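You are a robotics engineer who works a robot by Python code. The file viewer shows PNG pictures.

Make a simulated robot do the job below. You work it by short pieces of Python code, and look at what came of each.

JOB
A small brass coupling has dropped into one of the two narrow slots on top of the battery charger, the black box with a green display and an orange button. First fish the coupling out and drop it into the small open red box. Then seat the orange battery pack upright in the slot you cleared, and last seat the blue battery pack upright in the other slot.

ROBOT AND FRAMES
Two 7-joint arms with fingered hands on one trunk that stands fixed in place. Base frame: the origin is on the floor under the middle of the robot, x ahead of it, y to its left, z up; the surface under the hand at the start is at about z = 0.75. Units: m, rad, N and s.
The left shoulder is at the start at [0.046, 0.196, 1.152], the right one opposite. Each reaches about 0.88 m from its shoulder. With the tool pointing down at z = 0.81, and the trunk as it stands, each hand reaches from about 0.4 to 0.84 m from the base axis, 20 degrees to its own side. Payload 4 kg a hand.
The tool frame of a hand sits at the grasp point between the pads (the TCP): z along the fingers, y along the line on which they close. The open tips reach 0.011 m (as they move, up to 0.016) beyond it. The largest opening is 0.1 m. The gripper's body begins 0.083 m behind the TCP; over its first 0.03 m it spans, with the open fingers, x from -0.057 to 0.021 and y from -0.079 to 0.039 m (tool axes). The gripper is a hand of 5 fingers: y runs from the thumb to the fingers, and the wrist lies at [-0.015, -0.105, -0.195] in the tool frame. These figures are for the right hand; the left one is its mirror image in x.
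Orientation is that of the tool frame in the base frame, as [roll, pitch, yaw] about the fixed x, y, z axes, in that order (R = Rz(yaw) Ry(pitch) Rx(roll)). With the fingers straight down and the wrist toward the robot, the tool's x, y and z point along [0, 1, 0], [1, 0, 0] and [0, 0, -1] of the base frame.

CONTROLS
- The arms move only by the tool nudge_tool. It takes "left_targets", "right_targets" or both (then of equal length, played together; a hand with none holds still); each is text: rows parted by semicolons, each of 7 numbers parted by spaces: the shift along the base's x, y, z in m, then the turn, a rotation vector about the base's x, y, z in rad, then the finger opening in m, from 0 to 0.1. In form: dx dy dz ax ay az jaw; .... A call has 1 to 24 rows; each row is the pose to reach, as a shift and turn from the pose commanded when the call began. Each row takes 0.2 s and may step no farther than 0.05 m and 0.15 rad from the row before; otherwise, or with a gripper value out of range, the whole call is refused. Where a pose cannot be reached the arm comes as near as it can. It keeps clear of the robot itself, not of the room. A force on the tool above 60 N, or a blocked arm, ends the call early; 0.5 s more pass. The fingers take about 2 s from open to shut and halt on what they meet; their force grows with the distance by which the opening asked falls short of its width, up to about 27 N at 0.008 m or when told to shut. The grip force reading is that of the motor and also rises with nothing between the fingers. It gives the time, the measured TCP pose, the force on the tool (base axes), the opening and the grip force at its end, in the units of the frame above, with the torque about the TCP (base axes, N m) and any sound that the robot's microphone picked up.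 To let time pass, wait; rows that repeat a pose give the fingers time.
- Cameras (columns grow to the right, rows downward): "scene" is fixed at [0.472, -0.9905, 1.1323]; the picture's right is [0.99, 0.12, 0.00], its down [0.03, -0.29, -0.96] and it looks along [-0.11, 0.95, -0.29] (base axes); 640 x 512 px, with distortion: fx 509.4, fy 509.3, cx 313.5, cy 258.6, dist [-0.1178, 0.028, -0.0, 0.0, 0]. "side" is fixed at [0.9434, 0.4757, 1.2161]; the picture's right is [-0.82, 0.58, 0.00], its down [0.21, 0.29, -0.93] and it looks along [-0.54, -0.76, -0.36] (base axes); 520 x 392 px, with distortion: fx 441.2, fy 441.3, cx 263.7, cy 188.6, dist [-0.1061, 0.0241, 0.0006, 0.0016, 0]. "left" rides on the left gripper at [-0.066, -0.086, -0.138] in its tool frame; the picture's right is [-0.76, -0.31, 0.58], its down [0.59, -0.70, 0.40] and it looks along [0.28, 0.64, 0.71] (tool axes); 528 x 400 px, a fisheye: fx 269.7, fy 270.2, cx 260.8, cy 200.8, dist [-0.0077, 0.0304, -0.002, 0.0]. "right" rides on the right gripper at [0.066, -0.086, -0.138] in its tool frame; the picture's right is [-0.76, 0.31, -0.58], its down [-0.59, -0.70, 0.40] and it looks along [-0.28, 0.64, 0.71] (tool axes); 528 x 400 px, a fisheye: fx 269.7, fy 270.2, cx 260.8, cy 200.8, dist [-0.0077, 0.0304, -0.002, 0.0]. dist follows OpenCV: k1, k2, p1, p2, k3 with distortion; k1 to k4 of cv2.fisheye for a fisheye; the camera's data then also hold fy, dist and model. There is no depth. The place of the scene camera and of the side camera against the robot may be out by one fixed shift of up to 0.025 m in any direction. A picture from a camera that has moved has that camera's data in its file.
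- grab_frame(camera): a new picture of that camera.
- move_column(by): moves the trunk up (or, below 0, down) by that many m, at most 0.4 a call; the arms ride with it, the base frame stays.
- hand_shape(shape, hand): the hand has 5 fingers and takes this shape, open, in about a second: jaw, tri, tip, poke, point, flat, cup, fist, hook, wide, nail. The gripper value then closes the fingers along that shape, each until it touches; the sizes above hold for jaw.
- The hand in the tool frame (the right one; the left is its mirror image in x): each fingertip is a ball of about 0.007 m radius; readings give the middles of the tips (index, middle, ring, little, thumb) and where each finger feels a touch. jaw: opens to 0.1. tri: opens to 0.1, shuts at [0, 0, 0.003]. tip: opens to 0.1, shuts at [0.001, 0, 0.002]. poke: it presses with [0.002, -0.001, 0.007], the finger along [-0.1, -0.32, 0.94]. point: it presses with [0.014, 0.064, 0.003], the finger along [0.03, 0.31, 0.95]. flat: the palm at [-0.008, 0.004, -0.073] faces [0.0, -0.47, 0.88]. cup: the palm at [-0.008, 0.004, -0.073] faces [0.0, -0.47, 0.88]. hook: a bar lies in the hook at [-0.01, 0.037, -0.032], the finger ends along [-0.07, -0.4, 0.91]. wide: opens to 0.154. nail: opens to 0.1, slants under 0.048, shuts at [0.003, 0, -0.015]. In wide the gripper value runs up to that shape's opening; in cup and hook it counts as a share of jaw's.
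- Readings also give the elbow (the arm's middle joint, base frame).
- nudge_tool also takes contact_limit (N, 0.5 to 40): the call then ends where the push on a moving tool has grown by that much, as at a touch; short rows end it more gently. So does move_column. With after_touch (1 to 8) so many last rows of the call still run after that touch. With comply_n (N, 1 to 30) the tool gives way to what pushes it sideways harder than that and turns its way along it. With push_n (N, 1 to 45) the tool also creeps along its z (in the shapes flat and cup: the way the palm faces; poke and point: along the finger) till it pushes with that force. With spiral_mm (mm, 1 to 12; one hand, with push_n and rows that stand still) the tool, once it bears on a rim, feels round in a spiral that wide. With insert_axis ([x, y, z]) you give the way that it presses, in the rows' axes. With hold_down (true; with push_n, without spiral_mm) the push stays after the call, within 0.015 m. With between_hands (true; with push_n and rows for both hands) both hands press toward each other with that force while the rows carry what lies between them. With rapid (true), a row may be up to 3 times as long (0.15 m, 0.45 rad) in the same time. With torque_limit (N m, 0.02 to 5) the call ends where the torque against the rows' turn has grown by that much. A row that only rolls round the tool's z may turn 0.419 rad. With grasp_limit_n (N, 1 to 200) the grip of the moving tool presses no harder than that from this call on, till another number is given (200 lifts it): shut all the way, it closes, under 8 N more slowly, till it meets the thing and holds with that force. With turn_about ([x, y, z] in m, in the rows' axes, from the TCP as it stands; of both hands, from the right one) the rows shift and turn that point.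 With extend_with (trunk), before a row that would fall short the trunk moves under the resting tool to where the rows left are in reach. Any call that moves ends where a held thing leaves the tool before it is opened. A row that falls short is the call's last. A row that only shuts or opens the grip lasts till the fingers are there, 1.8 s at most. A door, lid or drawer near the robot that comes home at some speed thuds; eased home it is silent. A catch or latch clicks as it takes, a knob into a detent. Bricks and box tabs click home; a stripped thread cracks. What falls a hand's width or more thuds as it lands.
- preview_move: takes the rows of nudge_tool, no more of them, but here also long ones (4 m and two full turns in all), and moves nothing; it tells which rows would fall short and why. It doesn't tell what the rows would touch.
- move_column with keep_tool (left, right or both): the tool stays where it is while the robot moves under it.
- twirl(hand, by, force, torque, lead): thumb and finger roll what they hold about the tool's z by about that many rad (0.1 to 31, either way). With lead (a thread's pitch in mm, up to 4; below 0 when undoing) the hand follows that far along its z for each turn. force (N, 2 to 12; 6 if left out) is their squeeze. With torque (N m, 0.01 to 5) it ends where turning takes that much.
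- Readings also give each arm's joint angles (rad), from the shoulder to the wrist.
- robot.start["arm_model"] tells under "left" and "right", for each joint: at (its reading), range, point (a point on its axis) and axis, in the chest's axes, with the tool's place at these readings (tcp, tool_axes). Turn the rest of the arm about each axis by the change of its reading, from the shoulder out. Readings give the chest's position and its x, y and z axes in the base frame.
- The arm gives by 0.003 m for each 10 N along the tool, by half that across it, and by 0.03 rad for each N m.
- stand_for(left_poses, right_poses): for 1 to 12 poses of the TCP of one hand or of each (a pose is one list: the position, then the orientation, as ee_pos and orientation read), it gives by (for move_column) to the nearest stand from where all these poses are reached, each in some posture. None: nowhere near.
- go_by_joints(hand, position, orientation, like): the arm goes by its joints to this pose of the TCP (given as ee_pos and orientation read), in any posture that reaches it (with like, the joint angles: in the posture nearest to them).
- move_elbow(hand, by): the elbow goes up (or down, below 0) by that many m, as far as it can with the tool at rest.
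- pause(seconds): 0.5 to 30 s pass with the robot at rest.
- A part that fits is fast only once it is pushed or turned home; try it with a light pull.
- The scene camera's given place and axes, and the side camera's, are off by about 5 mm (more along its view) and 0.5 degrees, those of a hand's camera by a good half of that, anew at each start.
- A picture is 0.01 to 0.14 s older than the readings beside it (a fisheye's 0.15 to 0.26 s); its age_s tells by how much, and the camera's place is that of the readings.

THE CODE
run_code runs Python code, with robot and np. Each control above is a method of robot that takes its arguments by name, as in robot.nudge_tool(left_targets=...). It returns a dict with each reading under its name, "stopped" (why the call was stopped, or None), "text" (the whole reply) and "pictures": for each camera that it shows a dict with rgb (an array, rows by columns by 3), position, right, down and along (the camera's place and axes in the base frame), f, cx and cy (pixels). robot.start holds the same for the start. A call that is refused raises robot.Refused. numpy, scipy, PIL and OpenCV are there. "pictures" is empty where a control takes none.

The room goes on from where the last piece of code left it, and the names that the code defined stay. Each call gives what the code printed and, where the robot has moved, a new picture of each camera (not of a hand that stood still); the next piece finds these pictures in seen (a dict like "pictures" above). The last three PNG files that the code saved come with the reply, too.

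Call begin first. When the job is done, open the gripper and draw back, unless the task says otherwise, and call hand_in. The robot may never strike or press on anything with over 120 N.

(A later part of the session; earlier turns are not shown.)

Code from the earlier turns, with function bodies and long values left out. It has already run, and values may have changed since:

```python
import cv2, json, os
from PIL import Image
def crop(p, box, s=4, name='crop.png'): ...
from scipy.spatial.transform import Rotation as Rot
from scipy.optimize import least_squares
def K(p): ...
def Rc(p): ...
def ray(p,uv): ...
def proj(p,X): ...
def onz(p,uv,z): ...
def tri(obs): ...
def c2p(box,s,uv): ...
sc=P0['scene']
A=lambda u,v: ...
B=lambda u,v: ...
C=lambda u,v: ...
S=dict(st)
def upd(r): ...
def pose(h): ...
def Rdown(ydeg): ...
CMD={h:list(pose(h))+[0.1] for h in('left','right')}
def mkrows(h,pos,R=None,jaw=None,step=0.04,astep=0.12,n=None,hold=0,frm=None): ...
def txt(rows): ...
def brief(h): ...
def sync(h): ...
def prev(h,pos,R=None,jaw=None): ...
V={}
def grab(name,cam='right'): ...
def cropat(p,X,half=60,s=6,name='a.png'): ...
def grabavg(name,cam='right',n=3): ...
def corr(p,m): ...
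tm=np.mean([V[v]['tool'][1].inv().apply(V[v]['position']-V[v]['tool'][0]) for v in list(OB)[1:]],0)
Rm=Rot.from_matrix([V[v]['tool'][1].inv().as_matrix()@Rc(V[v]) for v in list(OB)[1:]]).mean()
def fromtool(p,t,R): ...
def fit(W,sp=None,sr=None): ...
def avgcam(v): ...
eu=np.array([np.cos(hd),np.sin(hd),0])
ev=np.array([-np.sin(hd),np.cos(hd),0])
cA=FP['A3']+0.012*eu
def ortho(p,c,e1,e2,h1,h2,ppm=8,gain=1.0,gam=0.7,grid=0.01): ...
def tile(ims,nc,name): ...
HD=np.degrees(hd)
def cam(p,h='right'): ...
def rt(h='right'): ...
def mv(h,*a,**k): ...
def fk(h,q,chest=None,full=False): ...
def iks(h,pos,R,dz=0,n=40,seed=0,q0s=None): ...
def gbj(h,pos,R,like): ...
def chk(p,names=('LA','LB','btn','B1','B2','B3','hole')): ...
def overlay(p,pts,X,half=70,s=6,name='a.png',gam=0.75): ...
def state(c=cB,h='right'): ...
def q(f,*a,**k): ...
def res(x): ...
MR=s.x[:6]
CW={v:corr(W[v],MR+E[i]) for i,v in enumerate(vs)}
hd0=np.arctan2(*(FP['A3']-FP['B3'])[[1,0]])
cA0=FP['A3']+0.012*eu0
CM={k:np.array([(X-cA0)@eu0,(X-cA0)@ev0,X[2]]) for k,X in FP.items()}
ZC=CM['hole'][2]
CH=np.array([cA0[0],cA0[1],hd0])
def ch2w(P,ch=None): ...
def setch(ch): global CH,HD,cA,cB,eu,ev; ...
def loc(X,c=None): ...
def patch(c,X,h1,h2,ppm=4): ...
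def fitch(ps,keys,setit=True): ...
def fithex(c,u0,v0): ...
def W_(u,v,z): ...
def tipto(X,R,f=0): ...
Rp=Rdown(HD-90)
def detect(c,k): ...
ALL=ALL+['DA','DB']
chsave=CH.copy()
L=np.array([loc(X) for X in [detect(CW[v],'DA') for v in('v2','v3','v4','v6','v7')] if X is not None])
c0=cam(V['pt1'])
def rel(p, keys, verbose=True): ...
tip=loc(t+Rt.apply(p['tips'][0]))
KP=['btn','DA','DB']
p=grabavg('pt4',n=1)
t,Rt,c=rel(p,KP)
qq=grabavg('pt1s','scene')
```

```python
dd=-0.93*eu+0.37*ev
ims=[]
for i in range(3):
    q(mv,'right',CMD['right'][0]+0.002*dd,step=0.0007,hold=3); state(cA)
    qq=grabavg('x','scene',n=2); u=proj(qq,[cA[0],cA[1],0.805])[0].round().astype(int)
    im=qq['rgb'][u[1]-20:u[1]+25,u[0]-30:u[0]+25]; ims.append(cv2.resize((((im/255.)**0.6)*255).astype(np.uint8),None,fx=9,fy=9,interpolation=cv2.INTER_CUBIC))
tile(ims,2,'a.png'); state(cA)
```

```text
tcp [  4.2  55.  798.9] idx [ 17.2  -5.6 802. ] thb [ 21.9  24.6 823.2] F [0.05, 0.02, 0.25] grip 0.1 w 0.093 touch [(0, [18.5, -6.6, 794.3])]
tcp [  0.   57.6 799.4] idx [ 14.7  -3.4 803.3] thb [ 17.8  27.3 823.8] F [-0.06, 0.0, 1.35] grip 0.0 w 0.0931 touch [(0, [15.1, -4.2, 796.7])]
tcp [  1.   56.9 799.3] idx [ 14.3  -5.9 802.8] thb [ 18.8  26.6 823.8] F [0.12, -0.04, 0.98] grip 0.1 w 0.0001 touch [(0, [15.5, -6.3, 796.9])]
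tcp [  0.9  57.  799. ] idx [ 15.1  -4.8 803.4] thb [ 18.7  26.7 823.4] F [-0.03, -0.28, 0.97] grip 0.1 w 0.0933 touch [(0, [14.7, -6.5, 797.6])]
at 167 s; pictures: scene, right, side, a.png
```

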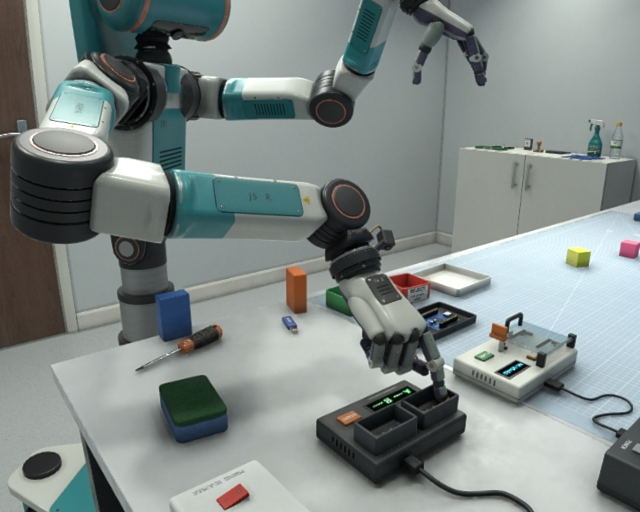

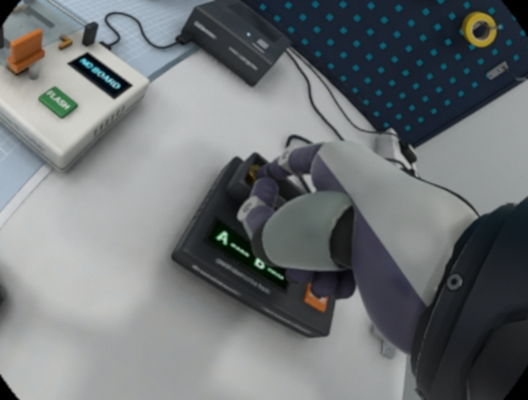

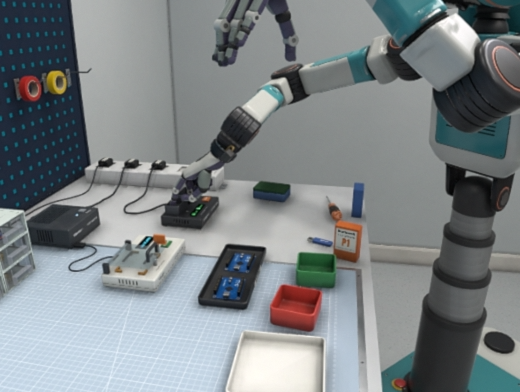

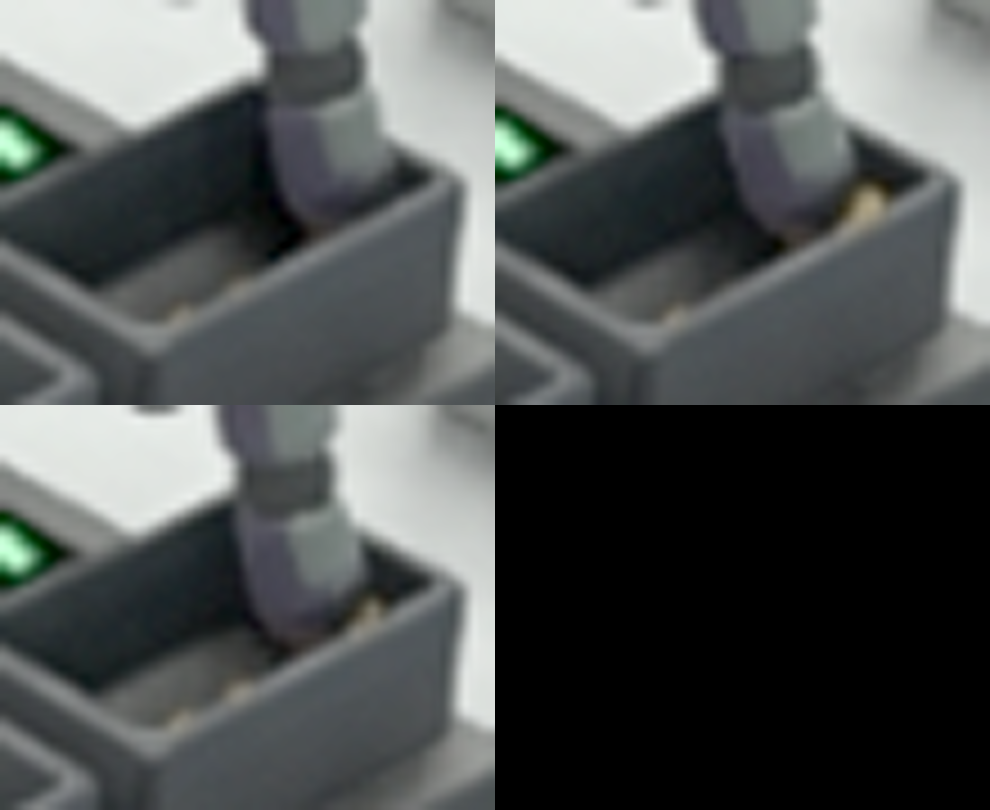

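```python
p=grabavg('pt5',n=3); overlay(cam(p),[W_(0.0207,-0.0076,ZC)],W_(0.015,-0.005,0.796),30,14,'c.png',0.6)
q(mv,'right',CMD['right'][0]+[0,0,0.004],step=0.001); 
q(mv,'right',CMD['right'][0]+[0,0,0.03],step=0.01); state(cA)
PT=[CMD['right'][0].copy(),CMD['right'][1]]
q(mv,'right',CMD['right'][0]-0.04*eu*1.3-0.07*ev+[0,0,0.02],hold=1)
p=grabavg('w3'); fitch([p],[['A2','A3','LA','DA','DB']],False)
t,Rt,c=rel(p,['A2','A3','LA','DA','DB']); fithex(c,0.018,-0.007)
overlay(c,ch2w(np.array([CM[k] for k in ALL])),W_(0,0.01,0.79),70,6,'a.png')
Image.fromarray(ortho(c,[cA[0],cA[1],ZC],eu,ev,0.04,0.025,10,1.4)).save('b.png')
```

```text
c.png box (230, 149, 290, 209) s 14
tcp [  1.2  58.8 831.4] idx [ 15.3  -3.  834.4] thb [ 19.   28.5 855.8] F [-0.6, 0.0, 0.1] grip 0.0 w 0.0 touch None
charger [ 0.5595 -0.4529] hd 43.97 n 5 res max 0.17 moved from start mm [ 0.9 -2.1]
rel tcp [-53.4 -11.7 853.6] idx [-39.9 -73.6 856.5] thb [-36.  -42.2 877.9] hd -90.2 px res 0.23 corr [-1.6  0.5 -0.2  0.   0.  -6.1]
hex u,v mm [20.4 -7.5] flat normal deg 12.9
a.png box (73, 186, 213, 326) s 6
at 172 s; pictures: scene, right, side, c.png, a.png, b.png
```

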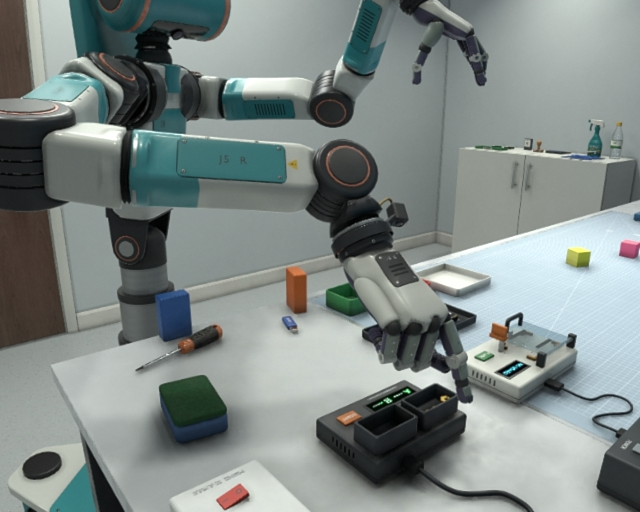

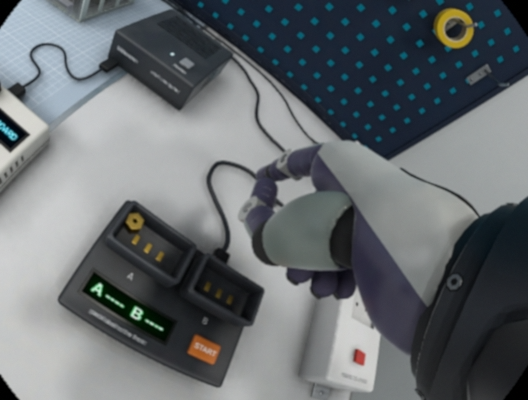

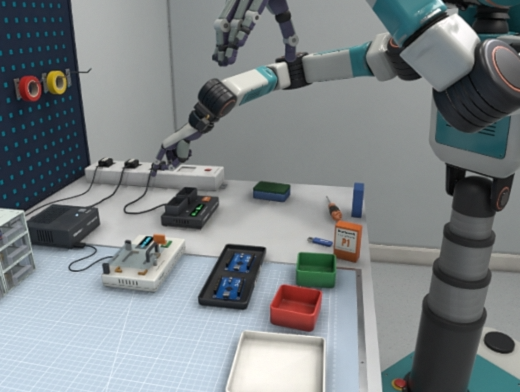

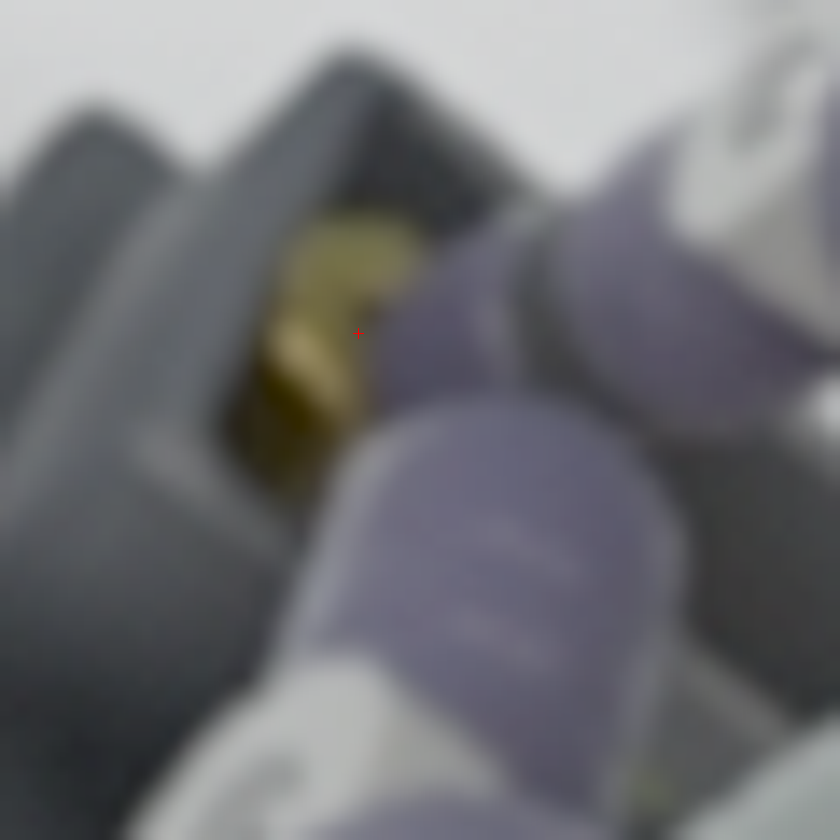

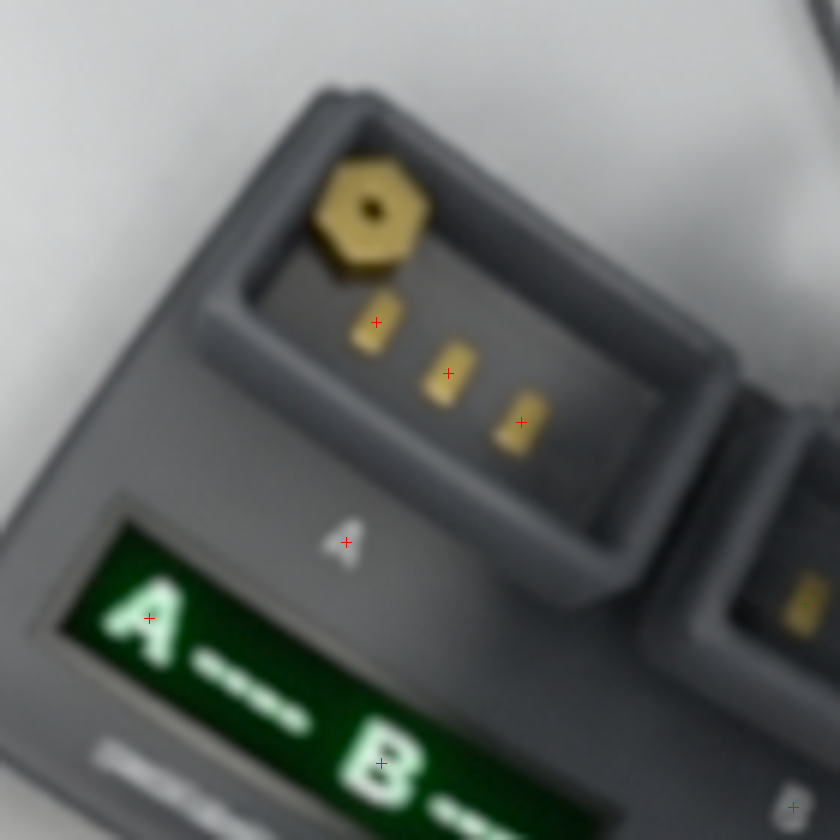

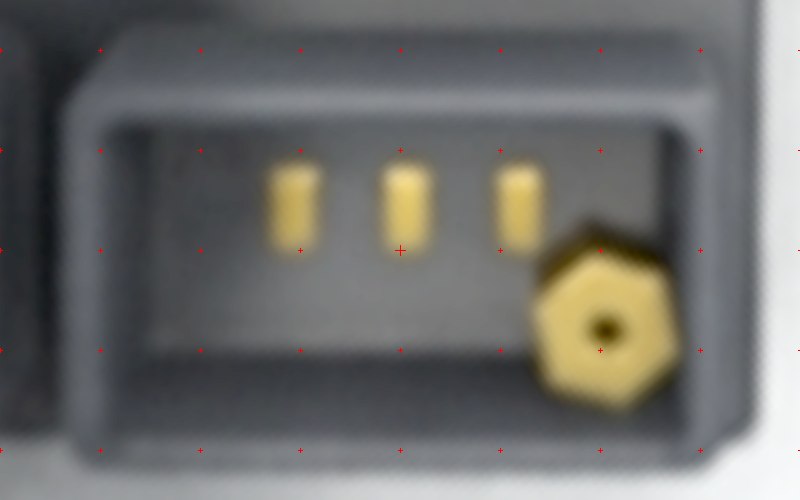

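```python
def snap(gam=0.6,s=9,dx=0):
    qq=grabavg('x','scene',n=2); u=proj(sc,[0.5575,-0.4526,0.805])[0].round().astype(int)
    im=qq['rgb'][u[1]-20:u[1]+25,u[0]-32+dx:u[0]+25+dx]; return cv2.resize((((im/255.)**gam)*255).astype(np.uint8),None,fx=s,fy=s,interpolation=cv2.INTER_CUBIC)
def Fl():
    F=np.array(S.get('right_mean force') if 'mean force' in S['text'] else S['right_ft_force']); return np.round([F@eu,F@ev,F[2]],2)
q(mv,'right',tipto(W_(0.0205,-0.0068,0.84),Rp),Rp,hold=1)
q(mv,'right',tipto(W_(0.0205,-0.0068,0.820),Rp),step=0.007,hold=2)
p=grabavg('pt6',n=1); t,Rt,c=rel(p,['btn','DA','DB']); state(cA)
tip=loc(t+Rt.apply(p['tips'][0]))
q(mv,'right',CMD['right'][0]+(0.0207-tip[0])*eu+(-0.0064-tip[1])*ev+[0,0,0.810-tip[2]],step=0.003,hold=2); state(cA)
ims=[snap()]
r=q(mv,'right',CMD['right'][0]+[0,0,-0.013],step=0.001,contact_limit=2); state(cA)
r=q(mv,'right',hold=6,push_n=4); state(cA); print(Fl())
ims.append(snap()); state(cA); print(Fl())
tile(ims,2,'a.png')
```

```text
rel tcp [  6.9  56.5 819.7] idx [ 20.9  -5.3 822.7] thb [ 24.6  26.2 844.1] hd -89.8 px res 0.19 corr [-1.2  1.8  0.2 -0.3  0.2  1.8]
tcp [  6.1  54.1 819.3] idx [ 20.1  -7.8 822.2] thb [ 23.8  23.7 843.7] F [-0.26, -0.08, 0.0] grip 0.0 w 0.0 touch None
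tcp [  6.4  52.3 802.6] idx [ 20.5  -9.5 805.4] thb [ 24.2  22.  826.9] F [-0.12, 0.15, 0.25] grip 0.2 w 0.0 touch None
stopped: stopped in row 9 (right hand): the force on the tool changed by as much as was asked; the 
tcp [  5.9  53.  798. ] idx [ 19.9  -8.3 801.2] thb [ 23.5  22.7 822.5] F [0.0, 0.2, 1.5] grip 0.1 w 0.0932 touch [(0, [19.8, -9.0, 795.5])]
tcp [  5.6  51.2 797.5] idx [ 19.5 -10.2 800.9] thb [ 23.1  20.9 822.1] F [-1.55, 0.5, 2.69] grip 0.0 w 0.0932 touch [(0, [18.4, -13.6, 796.6])]
[-0.78  1.43  2.69]
tcp [  5.6  51.4 797.8] idx [ 19.8  -9.9 800.8] thb [ 23.2  21.2 822.5] F [-2.22, 0.92, 3.65] grip 0.1 w 0.0 touch [(0, [18.3, -12.9, 796.3])]
[-0.97  2.2   3.65]
at 183 s; pictures: scene, right, side, a.png
```

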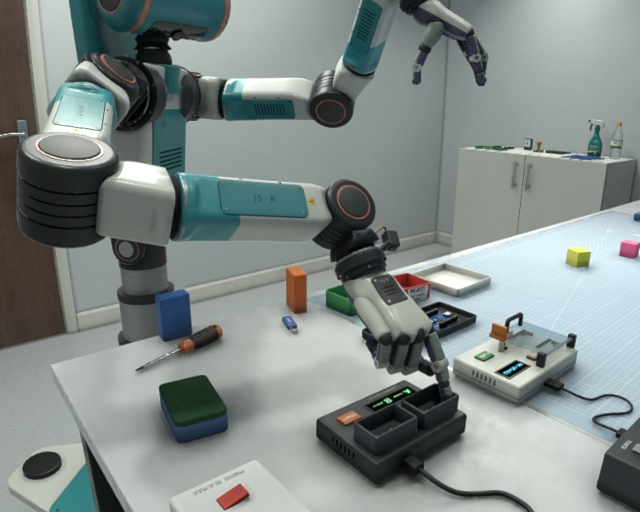

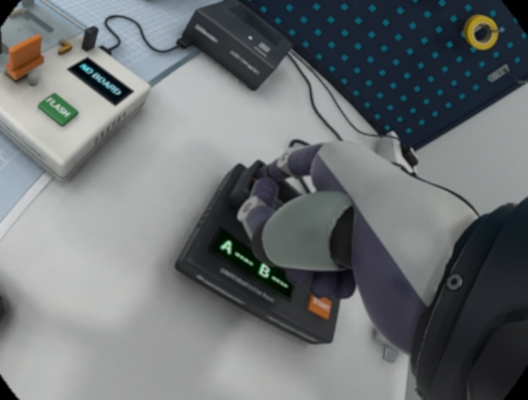

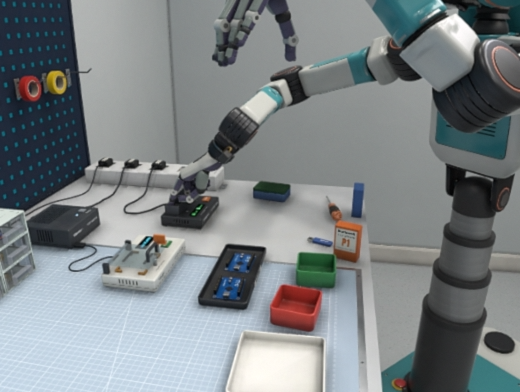

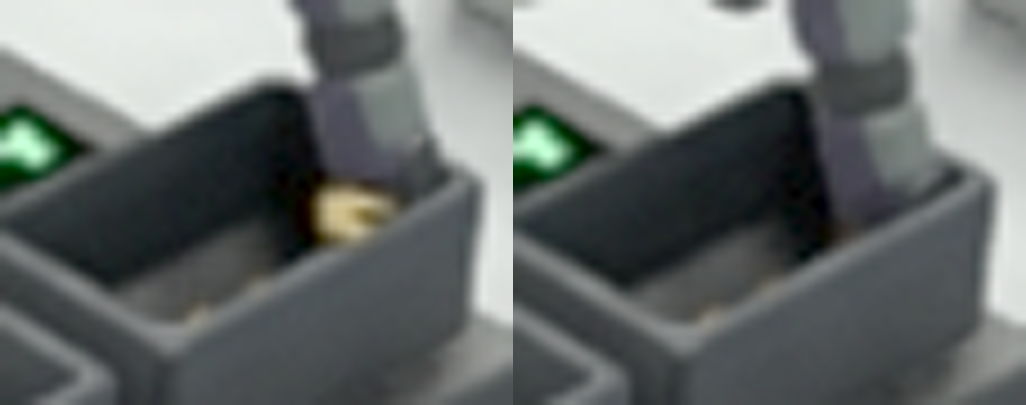

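```python
dd=-0.82*eu+0.57*ev
ims=[]
for i in range(2):
    q(mv,'right',CMD['right'][0]+0.0035*dd,step=0.0006,hold=2,push_n=4); state(cA); print(Fl())
    ims.append(snap()); state(cA); print(Fl())
tile(ims,2,'a.png')
p=grabavg('pt5',n=2); overlay(cam(p),[W_(0.0207,-0.0076,ZC)],W_(0.015,-0.005,0.796),30,14,'c.png',0.6)
```

```text
tcp [  4.7  52.4 796.9] idx [ 18.4 -10.6 800.7] thb [ 22.4  22.4 821.6] F [-0.11, 0.92, 4.11] grip 0.1 w 0.0931 touch [(0, [19.6, -11.9, 796.4])]
[0.55 0.74 4.11]
tcp [  5.   52.3 797.3] idx [ 19.6  -9.9 801.7] thb [ 22.6  22.3 822.1] F [-0.51, 0.61, 4.72] grip 0.1 w 0.0 touch [(0, [18.1, -12.3, 797.3])]
[0.05 0.79 4.72]
tcp [  2.2  54.4 798.1] idx [ 17.1  -8.1 802.6] thb [ 20.   24.3 822.9] F [1.31, 0.41, 4.59] grip 0.0 w 0.0 touch [(0, [17.1, -9.3, 798.5])]
[ 1.23 -0.61  4.59]
tcp [  2.2  54.2 798.2] idx [ 16.2  -9.2 801.8] thb [ 19.9  24.2 823. ] F [1.44, 0.49, 4.72] grip 0.0 w 0.0 touch [(0, [16.4, -8.4, 798.2])]
[ 1.38 -0.64  4.72]
c.png box (231, 151, 291, 211) s 14
at 189 s; pictures: scene, right, side, a.png, c.png
```

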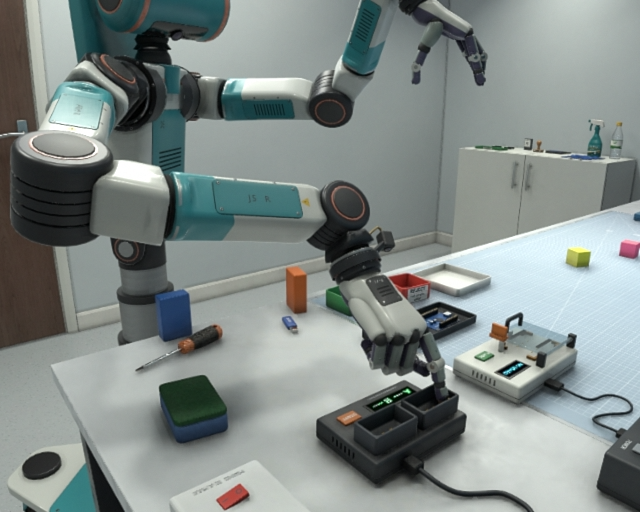

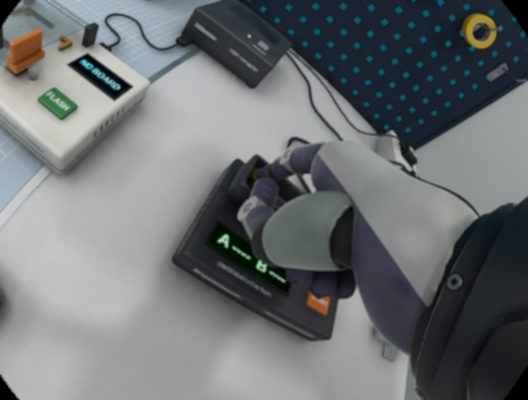

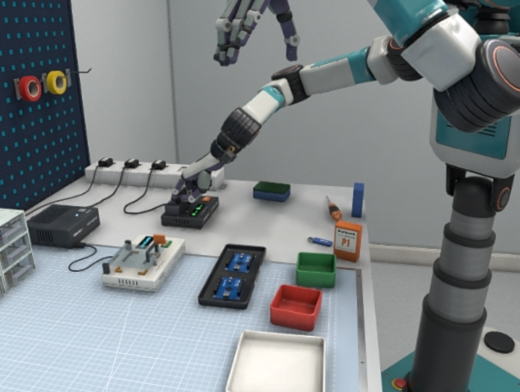

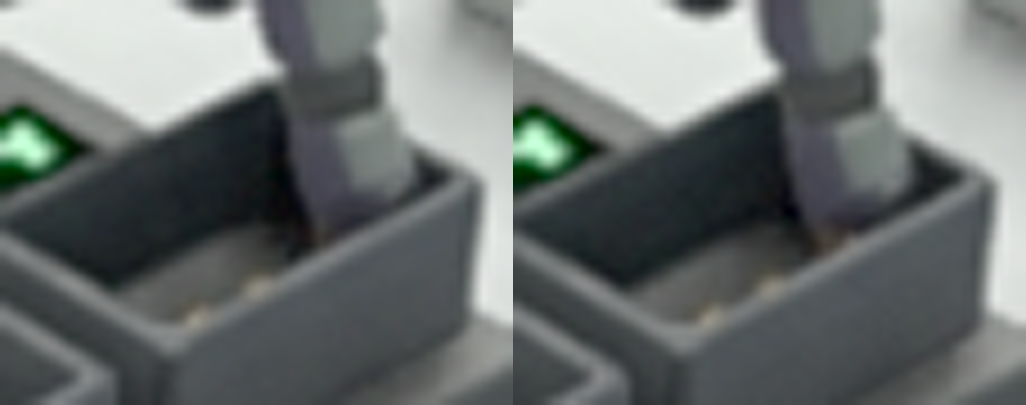

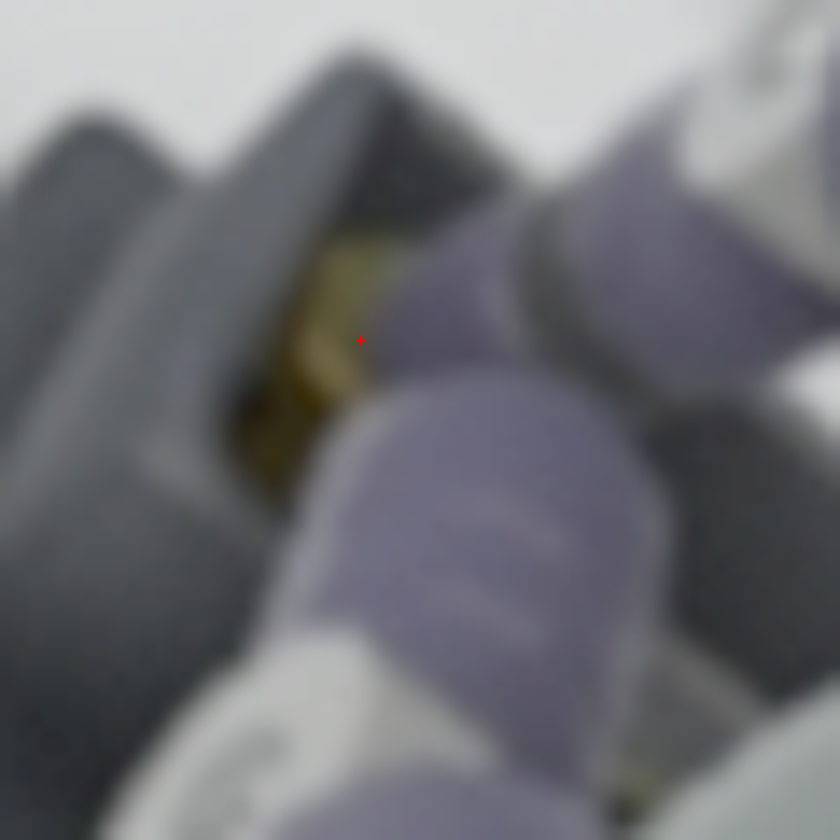

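```python
dd=-0.9*eu+0.43*ev
ims=[];ims2=[]
def hsnap(X,half=28,s=9):
    p=grabavg('y',n=2); u=proj(cam(p),X)[0].round().astype(int)
    im=p['rgb'][u[1]-half:u[1]+half,u[0]-half:u[0]+half]; return cv2.resize((((im/255.)**0.6)*255).astype(np.uint8),None,fx=s,fy=s,interpolation=cv2.INTER_CUBIC)
for i in range(2):
    q(mv,'right',CMD['right'][0]+0.004*dd,step=0.0006,hold=2,push_n=4); state(cA); print(Fl())
    ims.append(snap()); state(cA); print(Fl()); ims2.append(hsnap(W_(0.012,-0.003,0.796)))
tile(ims,2,'a.png'); tile(ims2,2,'b.png')
```

```text
tcp [ -1.9  56.9 796.9] idx [ 12.3  -4.9 801.6] thb [ 15.8  26.8 821.7] F [0.55, 0.04, 4.37] grip 0.0 w 0.0001 touch [(0, [14.1, -6.7, 796.6])]
[ 0.43 -0.35  4.37]
tcp [ -2.4  55.3 799.9] idx [ 11.   -5.6 803.9] thb [ 15.2  25.3 824.7] F [0.77, 0.37, 4.99] grip 0.1 w 0.093 touch [(0, [13.8, -8.3, 799.3])]
[ 0.81 -0.26  4.99]
tcp [ -5.3  58.4 797.7] idx [  8.3  -5.5 802.4] thb [ 12.3  28.3 822.5] F [-0.15, 0.31, 4.56] grip 0.1 w 0.0 touch [(0, [13.1, -8.4, 798.0])]
[0.11 0.33 4.56]
tcp [ -5.4  58.4 797.6] idx [  8.3  -5.4 802.3] thb [ 12.3  28.3 822.4] F [-0.38, 0.55, 4.76] grip 0.2 w 0.0 touch [(0, [12.2, -7.4, 796.8])]
[0.1  0.66 4.76]
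at 196 s; pictures: scene, right, side, a.png, b.png
```

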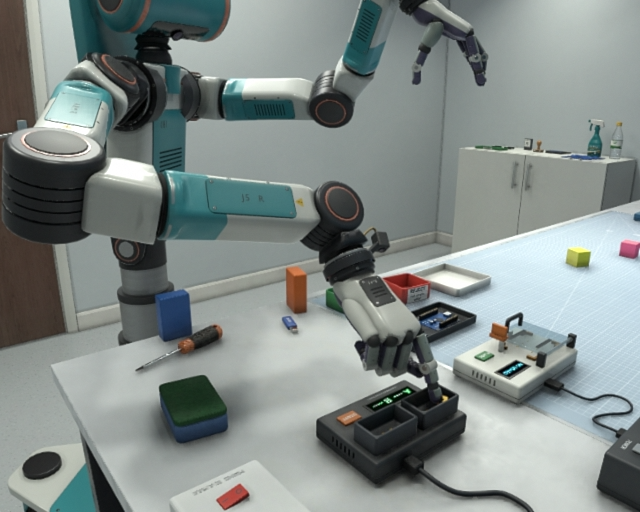

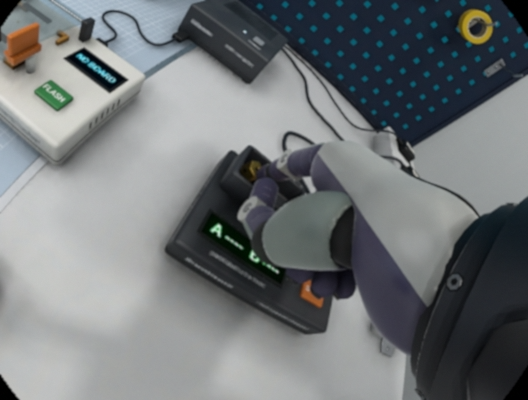

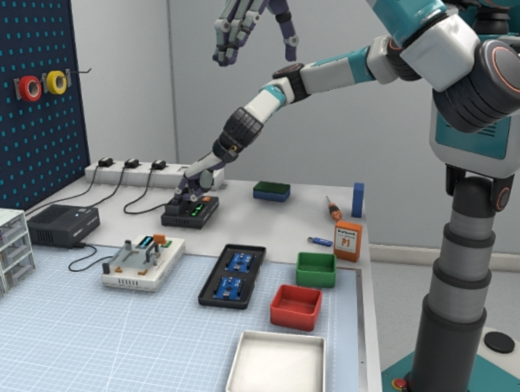

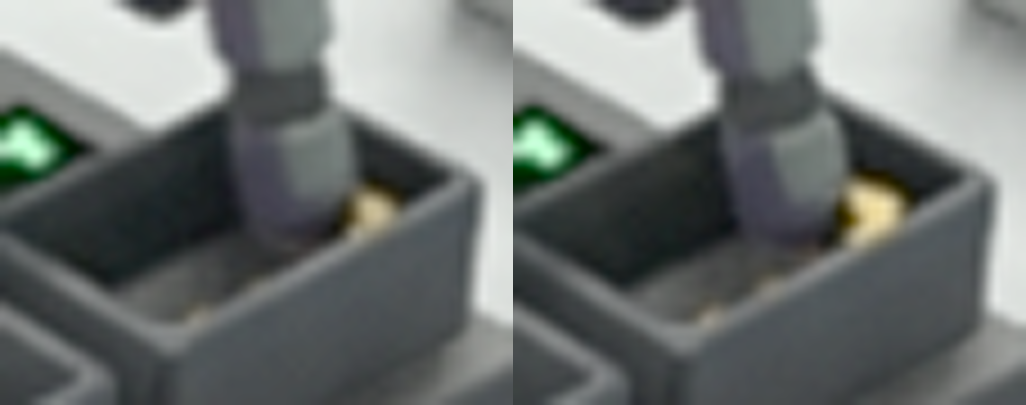

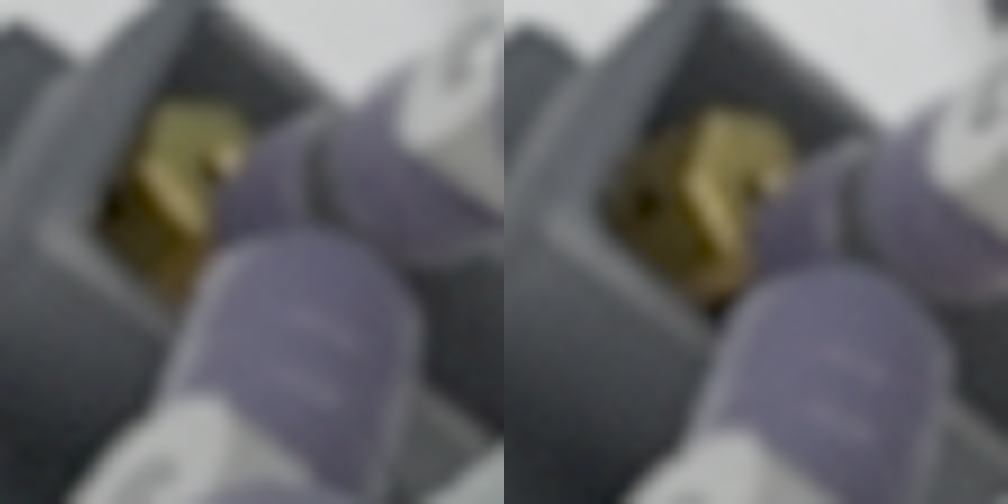

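```python
dd=-1.0*eu-0.08*ev
ims=[];ims2=[]
for i in range(2):
    q(mv,'right',CMD['right'][0]+0.0035*dd,step=0.0006,hold=2,push_n=3.5); state(cA); print(Fl())
    ims.append(snap()); state(cA); print(Fl()); ims2.append(hsnap(W_(0.012,-0.003,0.796)))
tile(ims,2,'a.png'); tile(ims2,2,'b.png')
```

```text
tcp [ -8.8  58.3 797. ] idx [  5.4  -2.9 801.2] thb [  8.9  28.2 821.7] F [-0.89, 0.2, 3.38] grip 0.0 w 0.0931 touch [(0, [10.5, -10.0, 796.5])]
[-0.51  0.76  3.38]
tcp [-11.8  59.4 797. ] idx [  0.7  -1.5 801.2] thb [  5.8  29.1 821.6] F [-0.68, -0.01, 3.64] grip 0.1 w 0.0931 touch [(0, [6.0, -8.1, 796.7])]
[-0.5   0.46  3.64]
tcp [-11.9  55.2 785.8] idx [  2.7  -6.6 789.7] thb [  5.9  24.9 810.2] F [-0.06, 0.15, 0.39] grip 0.1 w 0.0931 touch [(0, [1.5, -6.5, 782.4])]
[0.06 0.15 0.39]
tcp [-11.7  55.2 785.4] idx [  2.8  -6.6 789.3] thb [  6.   24.9 809.8] F [-0.29, 0.34, 0.71] grip 0.0 w 0.0931 touch [(0, [2.6, -6.6, 783.7])]
[0.02 0.45 0.71]
at 204 s; pictures: scene, right, side, a.png, b.png
```

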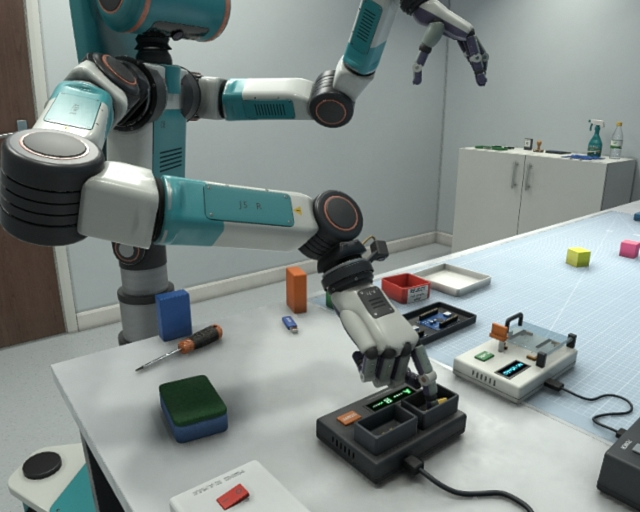

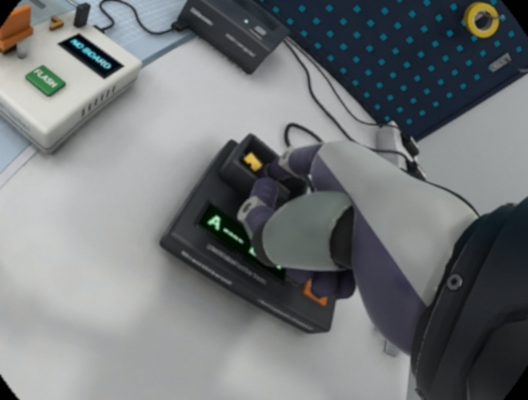

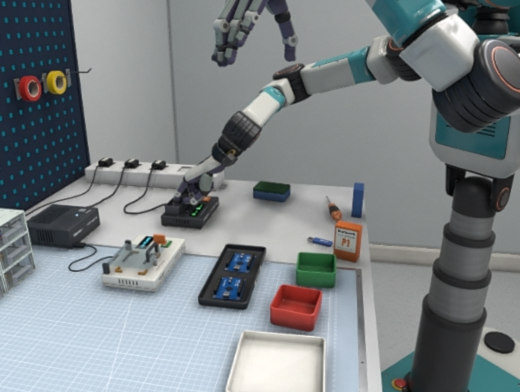

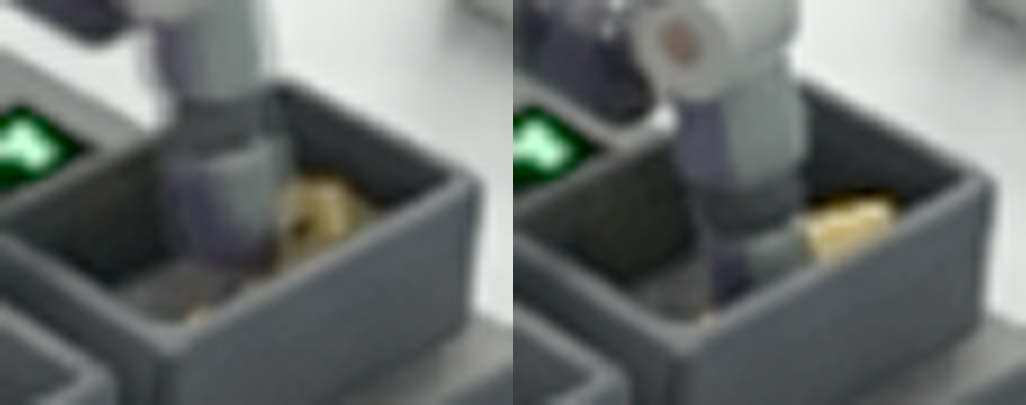

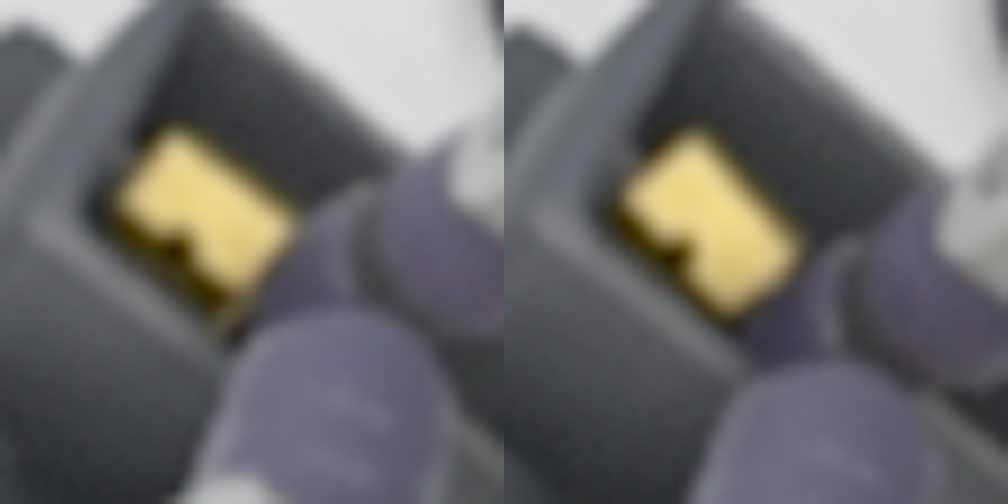

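```python
q(mv,'right',CMD['right'][0]+[0,0,0.004]-0.002*eu+0.002*ev,step=0.001); 
q(mv,'right',CMD['right'][0]+[0,0,0.045],step=0.008); state(cA)
def look(n,name='b.png',z=0.797):
    p=grabavg(n); t,Rt,c=rel(p,['A3','B1','B2','LA','LB','DA','DB']); V[n]['c']=c
    return ortho(c,[cA[0],cA[1],z],eu,ev,0.036,0.022,8,1.3)
q(mv,'right',W_(-0.048,-0.05,0.845),Rp,hold=1)
i1=look('w4'); fitch([V['w4']],[['A3','B1','B2','LA','LB','DA','DB']],False)
q(mv,'right',W_(-0.07,-0.03,0.84),Rp,hold=1)
i2=look('w5')
tile([i1,i2],2,'b.png')
Image.fromarray(snap()).save('a.png')
```

```text
tcp [-14.   56.7 835.5] idx [  0.1  -6.3 838.5] thb [  3.8  26.3 859.8] F [-0.1, -0.2, 0.7] grip 0.2 w 0.0001 touch None
rel tcp [-49.7 -51.1 847.2] idx [ -36.5 -114.2  850.5] thb [-32.4 -81.6 871.7] hd -90.5 px res 0.27 corr [-1.   0.3 -0.3 -0.1  0.1 -6.2]
charger [ 0.5587 -0.4529] hd 43.95 n 7 res max 0.20 moved from start mm [ 0.2 -2.1]
rel tcp [-73.4 -29.8 842.3] idx [-60.2 -92.9 845.6] thb [-56.1 -60.3 866.8] hd -90.4 px res 0.20 corr [-0.3  0.4 -1.   0.3  0.1 -3.6]
at 212 s; pictures: scene, right, side, b.png, a.png
```

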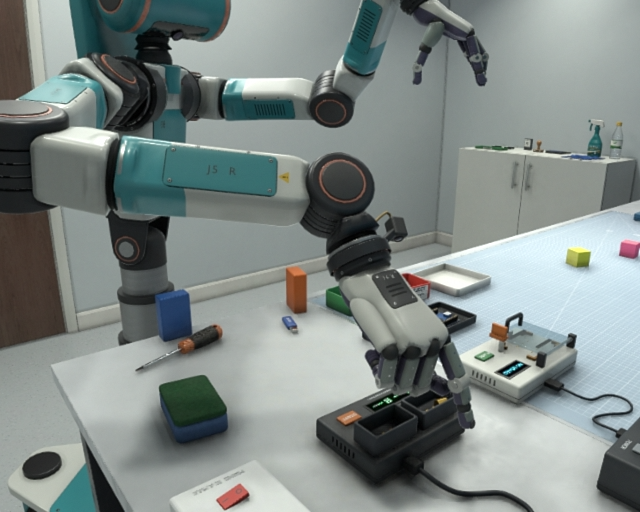

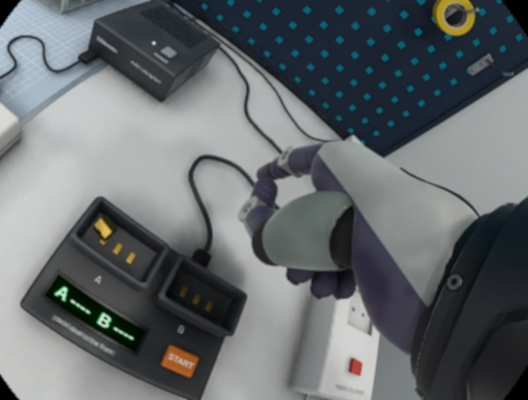

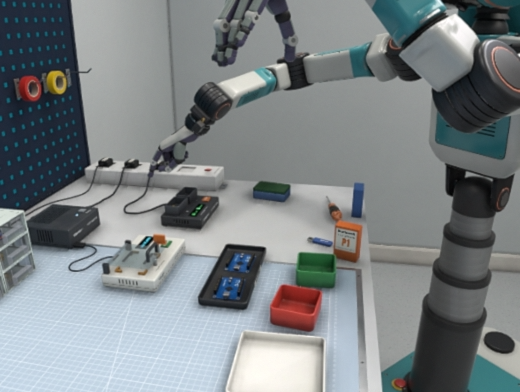

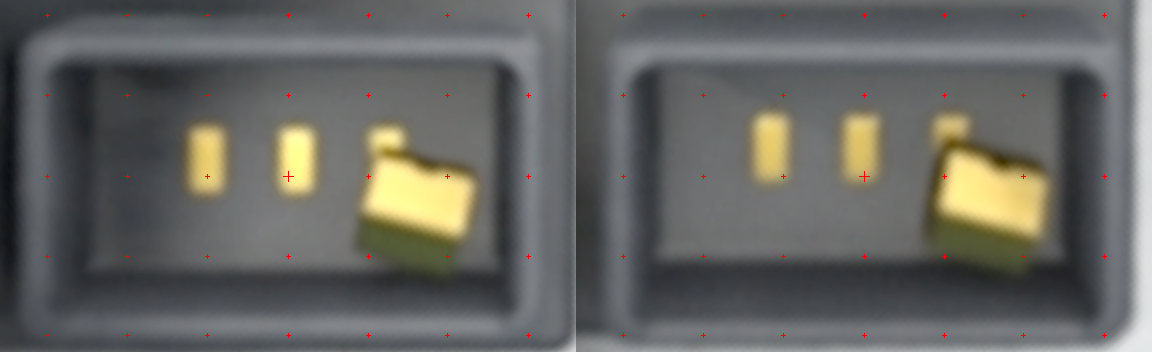

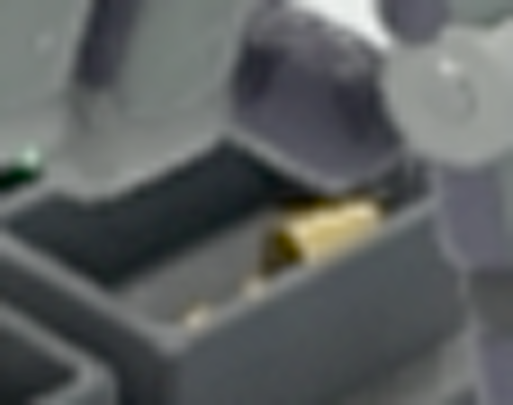

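```python
q(mv,'right',CMD['right'][0]+[0,0,0.02],Rp)
q(mv,'right',W_(0.085,-0.075,0.86),Rdown(HD),hold=1); q(mv,'right',W_(0.085,-0.075,0.84),hold=1)
i1=look('w6'); print(loc(V['w6']['c']['position']))
q(mv,'right',W_(0.085,-0.075,0.86)); q(mv,'right',W_(0.0,-0.06,0.86),Rdown(HD-10),hold=1); q(mv,'right',W_(0.0,-0.06,0.835),hold=1)
i2=look('w7'); print(loc(V['w7']['c']['position']))
tile([i1,i2],2,'b.png')
def zoom(c,X,half=17,s=14,gam=0.6,pts=None,lines=None):
    u=proj(c,X)[0].round().astype(int); box=(u[0]-half,u[1]-half)
    im=c['rgb'][box[1]:u[1]+half,box[0]:u[0]+half]; im=cv2.resize((((im/255.)**gam)*255).astype(np.uint8),None,fx=s,fy=s,interpolation=cv2.INTER_CUBIC)
    f=lambda P:((proj(c,P)-box+0.5)*s-0.5).round().astype(int)
    if lines is not None:
        for a,b in lines:
            e=f(np.array([a,b])); cv2.line(im,tuple(map(int,e[0])),tuple(map(int,e[1])),(255,0,0),1)
    if pts is not None:
        for e in f(pts): cv2.drawMarker(im,tuple(map(int,e)),(0,255,255),cv2.MARKER_CROSS,10)
    return im
tile([zoom(V[n]['c'],W_(0.016,-0.004,0.791)) for n in('w4','w5','w6','w7')],2,'a.png')
```

```text
rel tcp [ 82.8 -73.8 840.2] idx [146.  -61.1 843.3] thb [113.5 -56.6 864.5] hd -1.0 px res 0.46 corr [  0.5   2.8  -1.2  -0.3  -0.2 -11.5]
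[-0.0026 -0.0066  0.9822]
rel tcp [ -2.  -59.  834.3] idx [ 62.5 -57.  837.2] thb [ 31.2 -47.2 858.5] hd -10.4 px res 0.27 corr [-2.   2.2 -1.2 -0.2  0.1 -1.2]
[-0.0746  0.0209  0.9768]
at 221 s; pictures: scene, right, side, b.png, a.png
```

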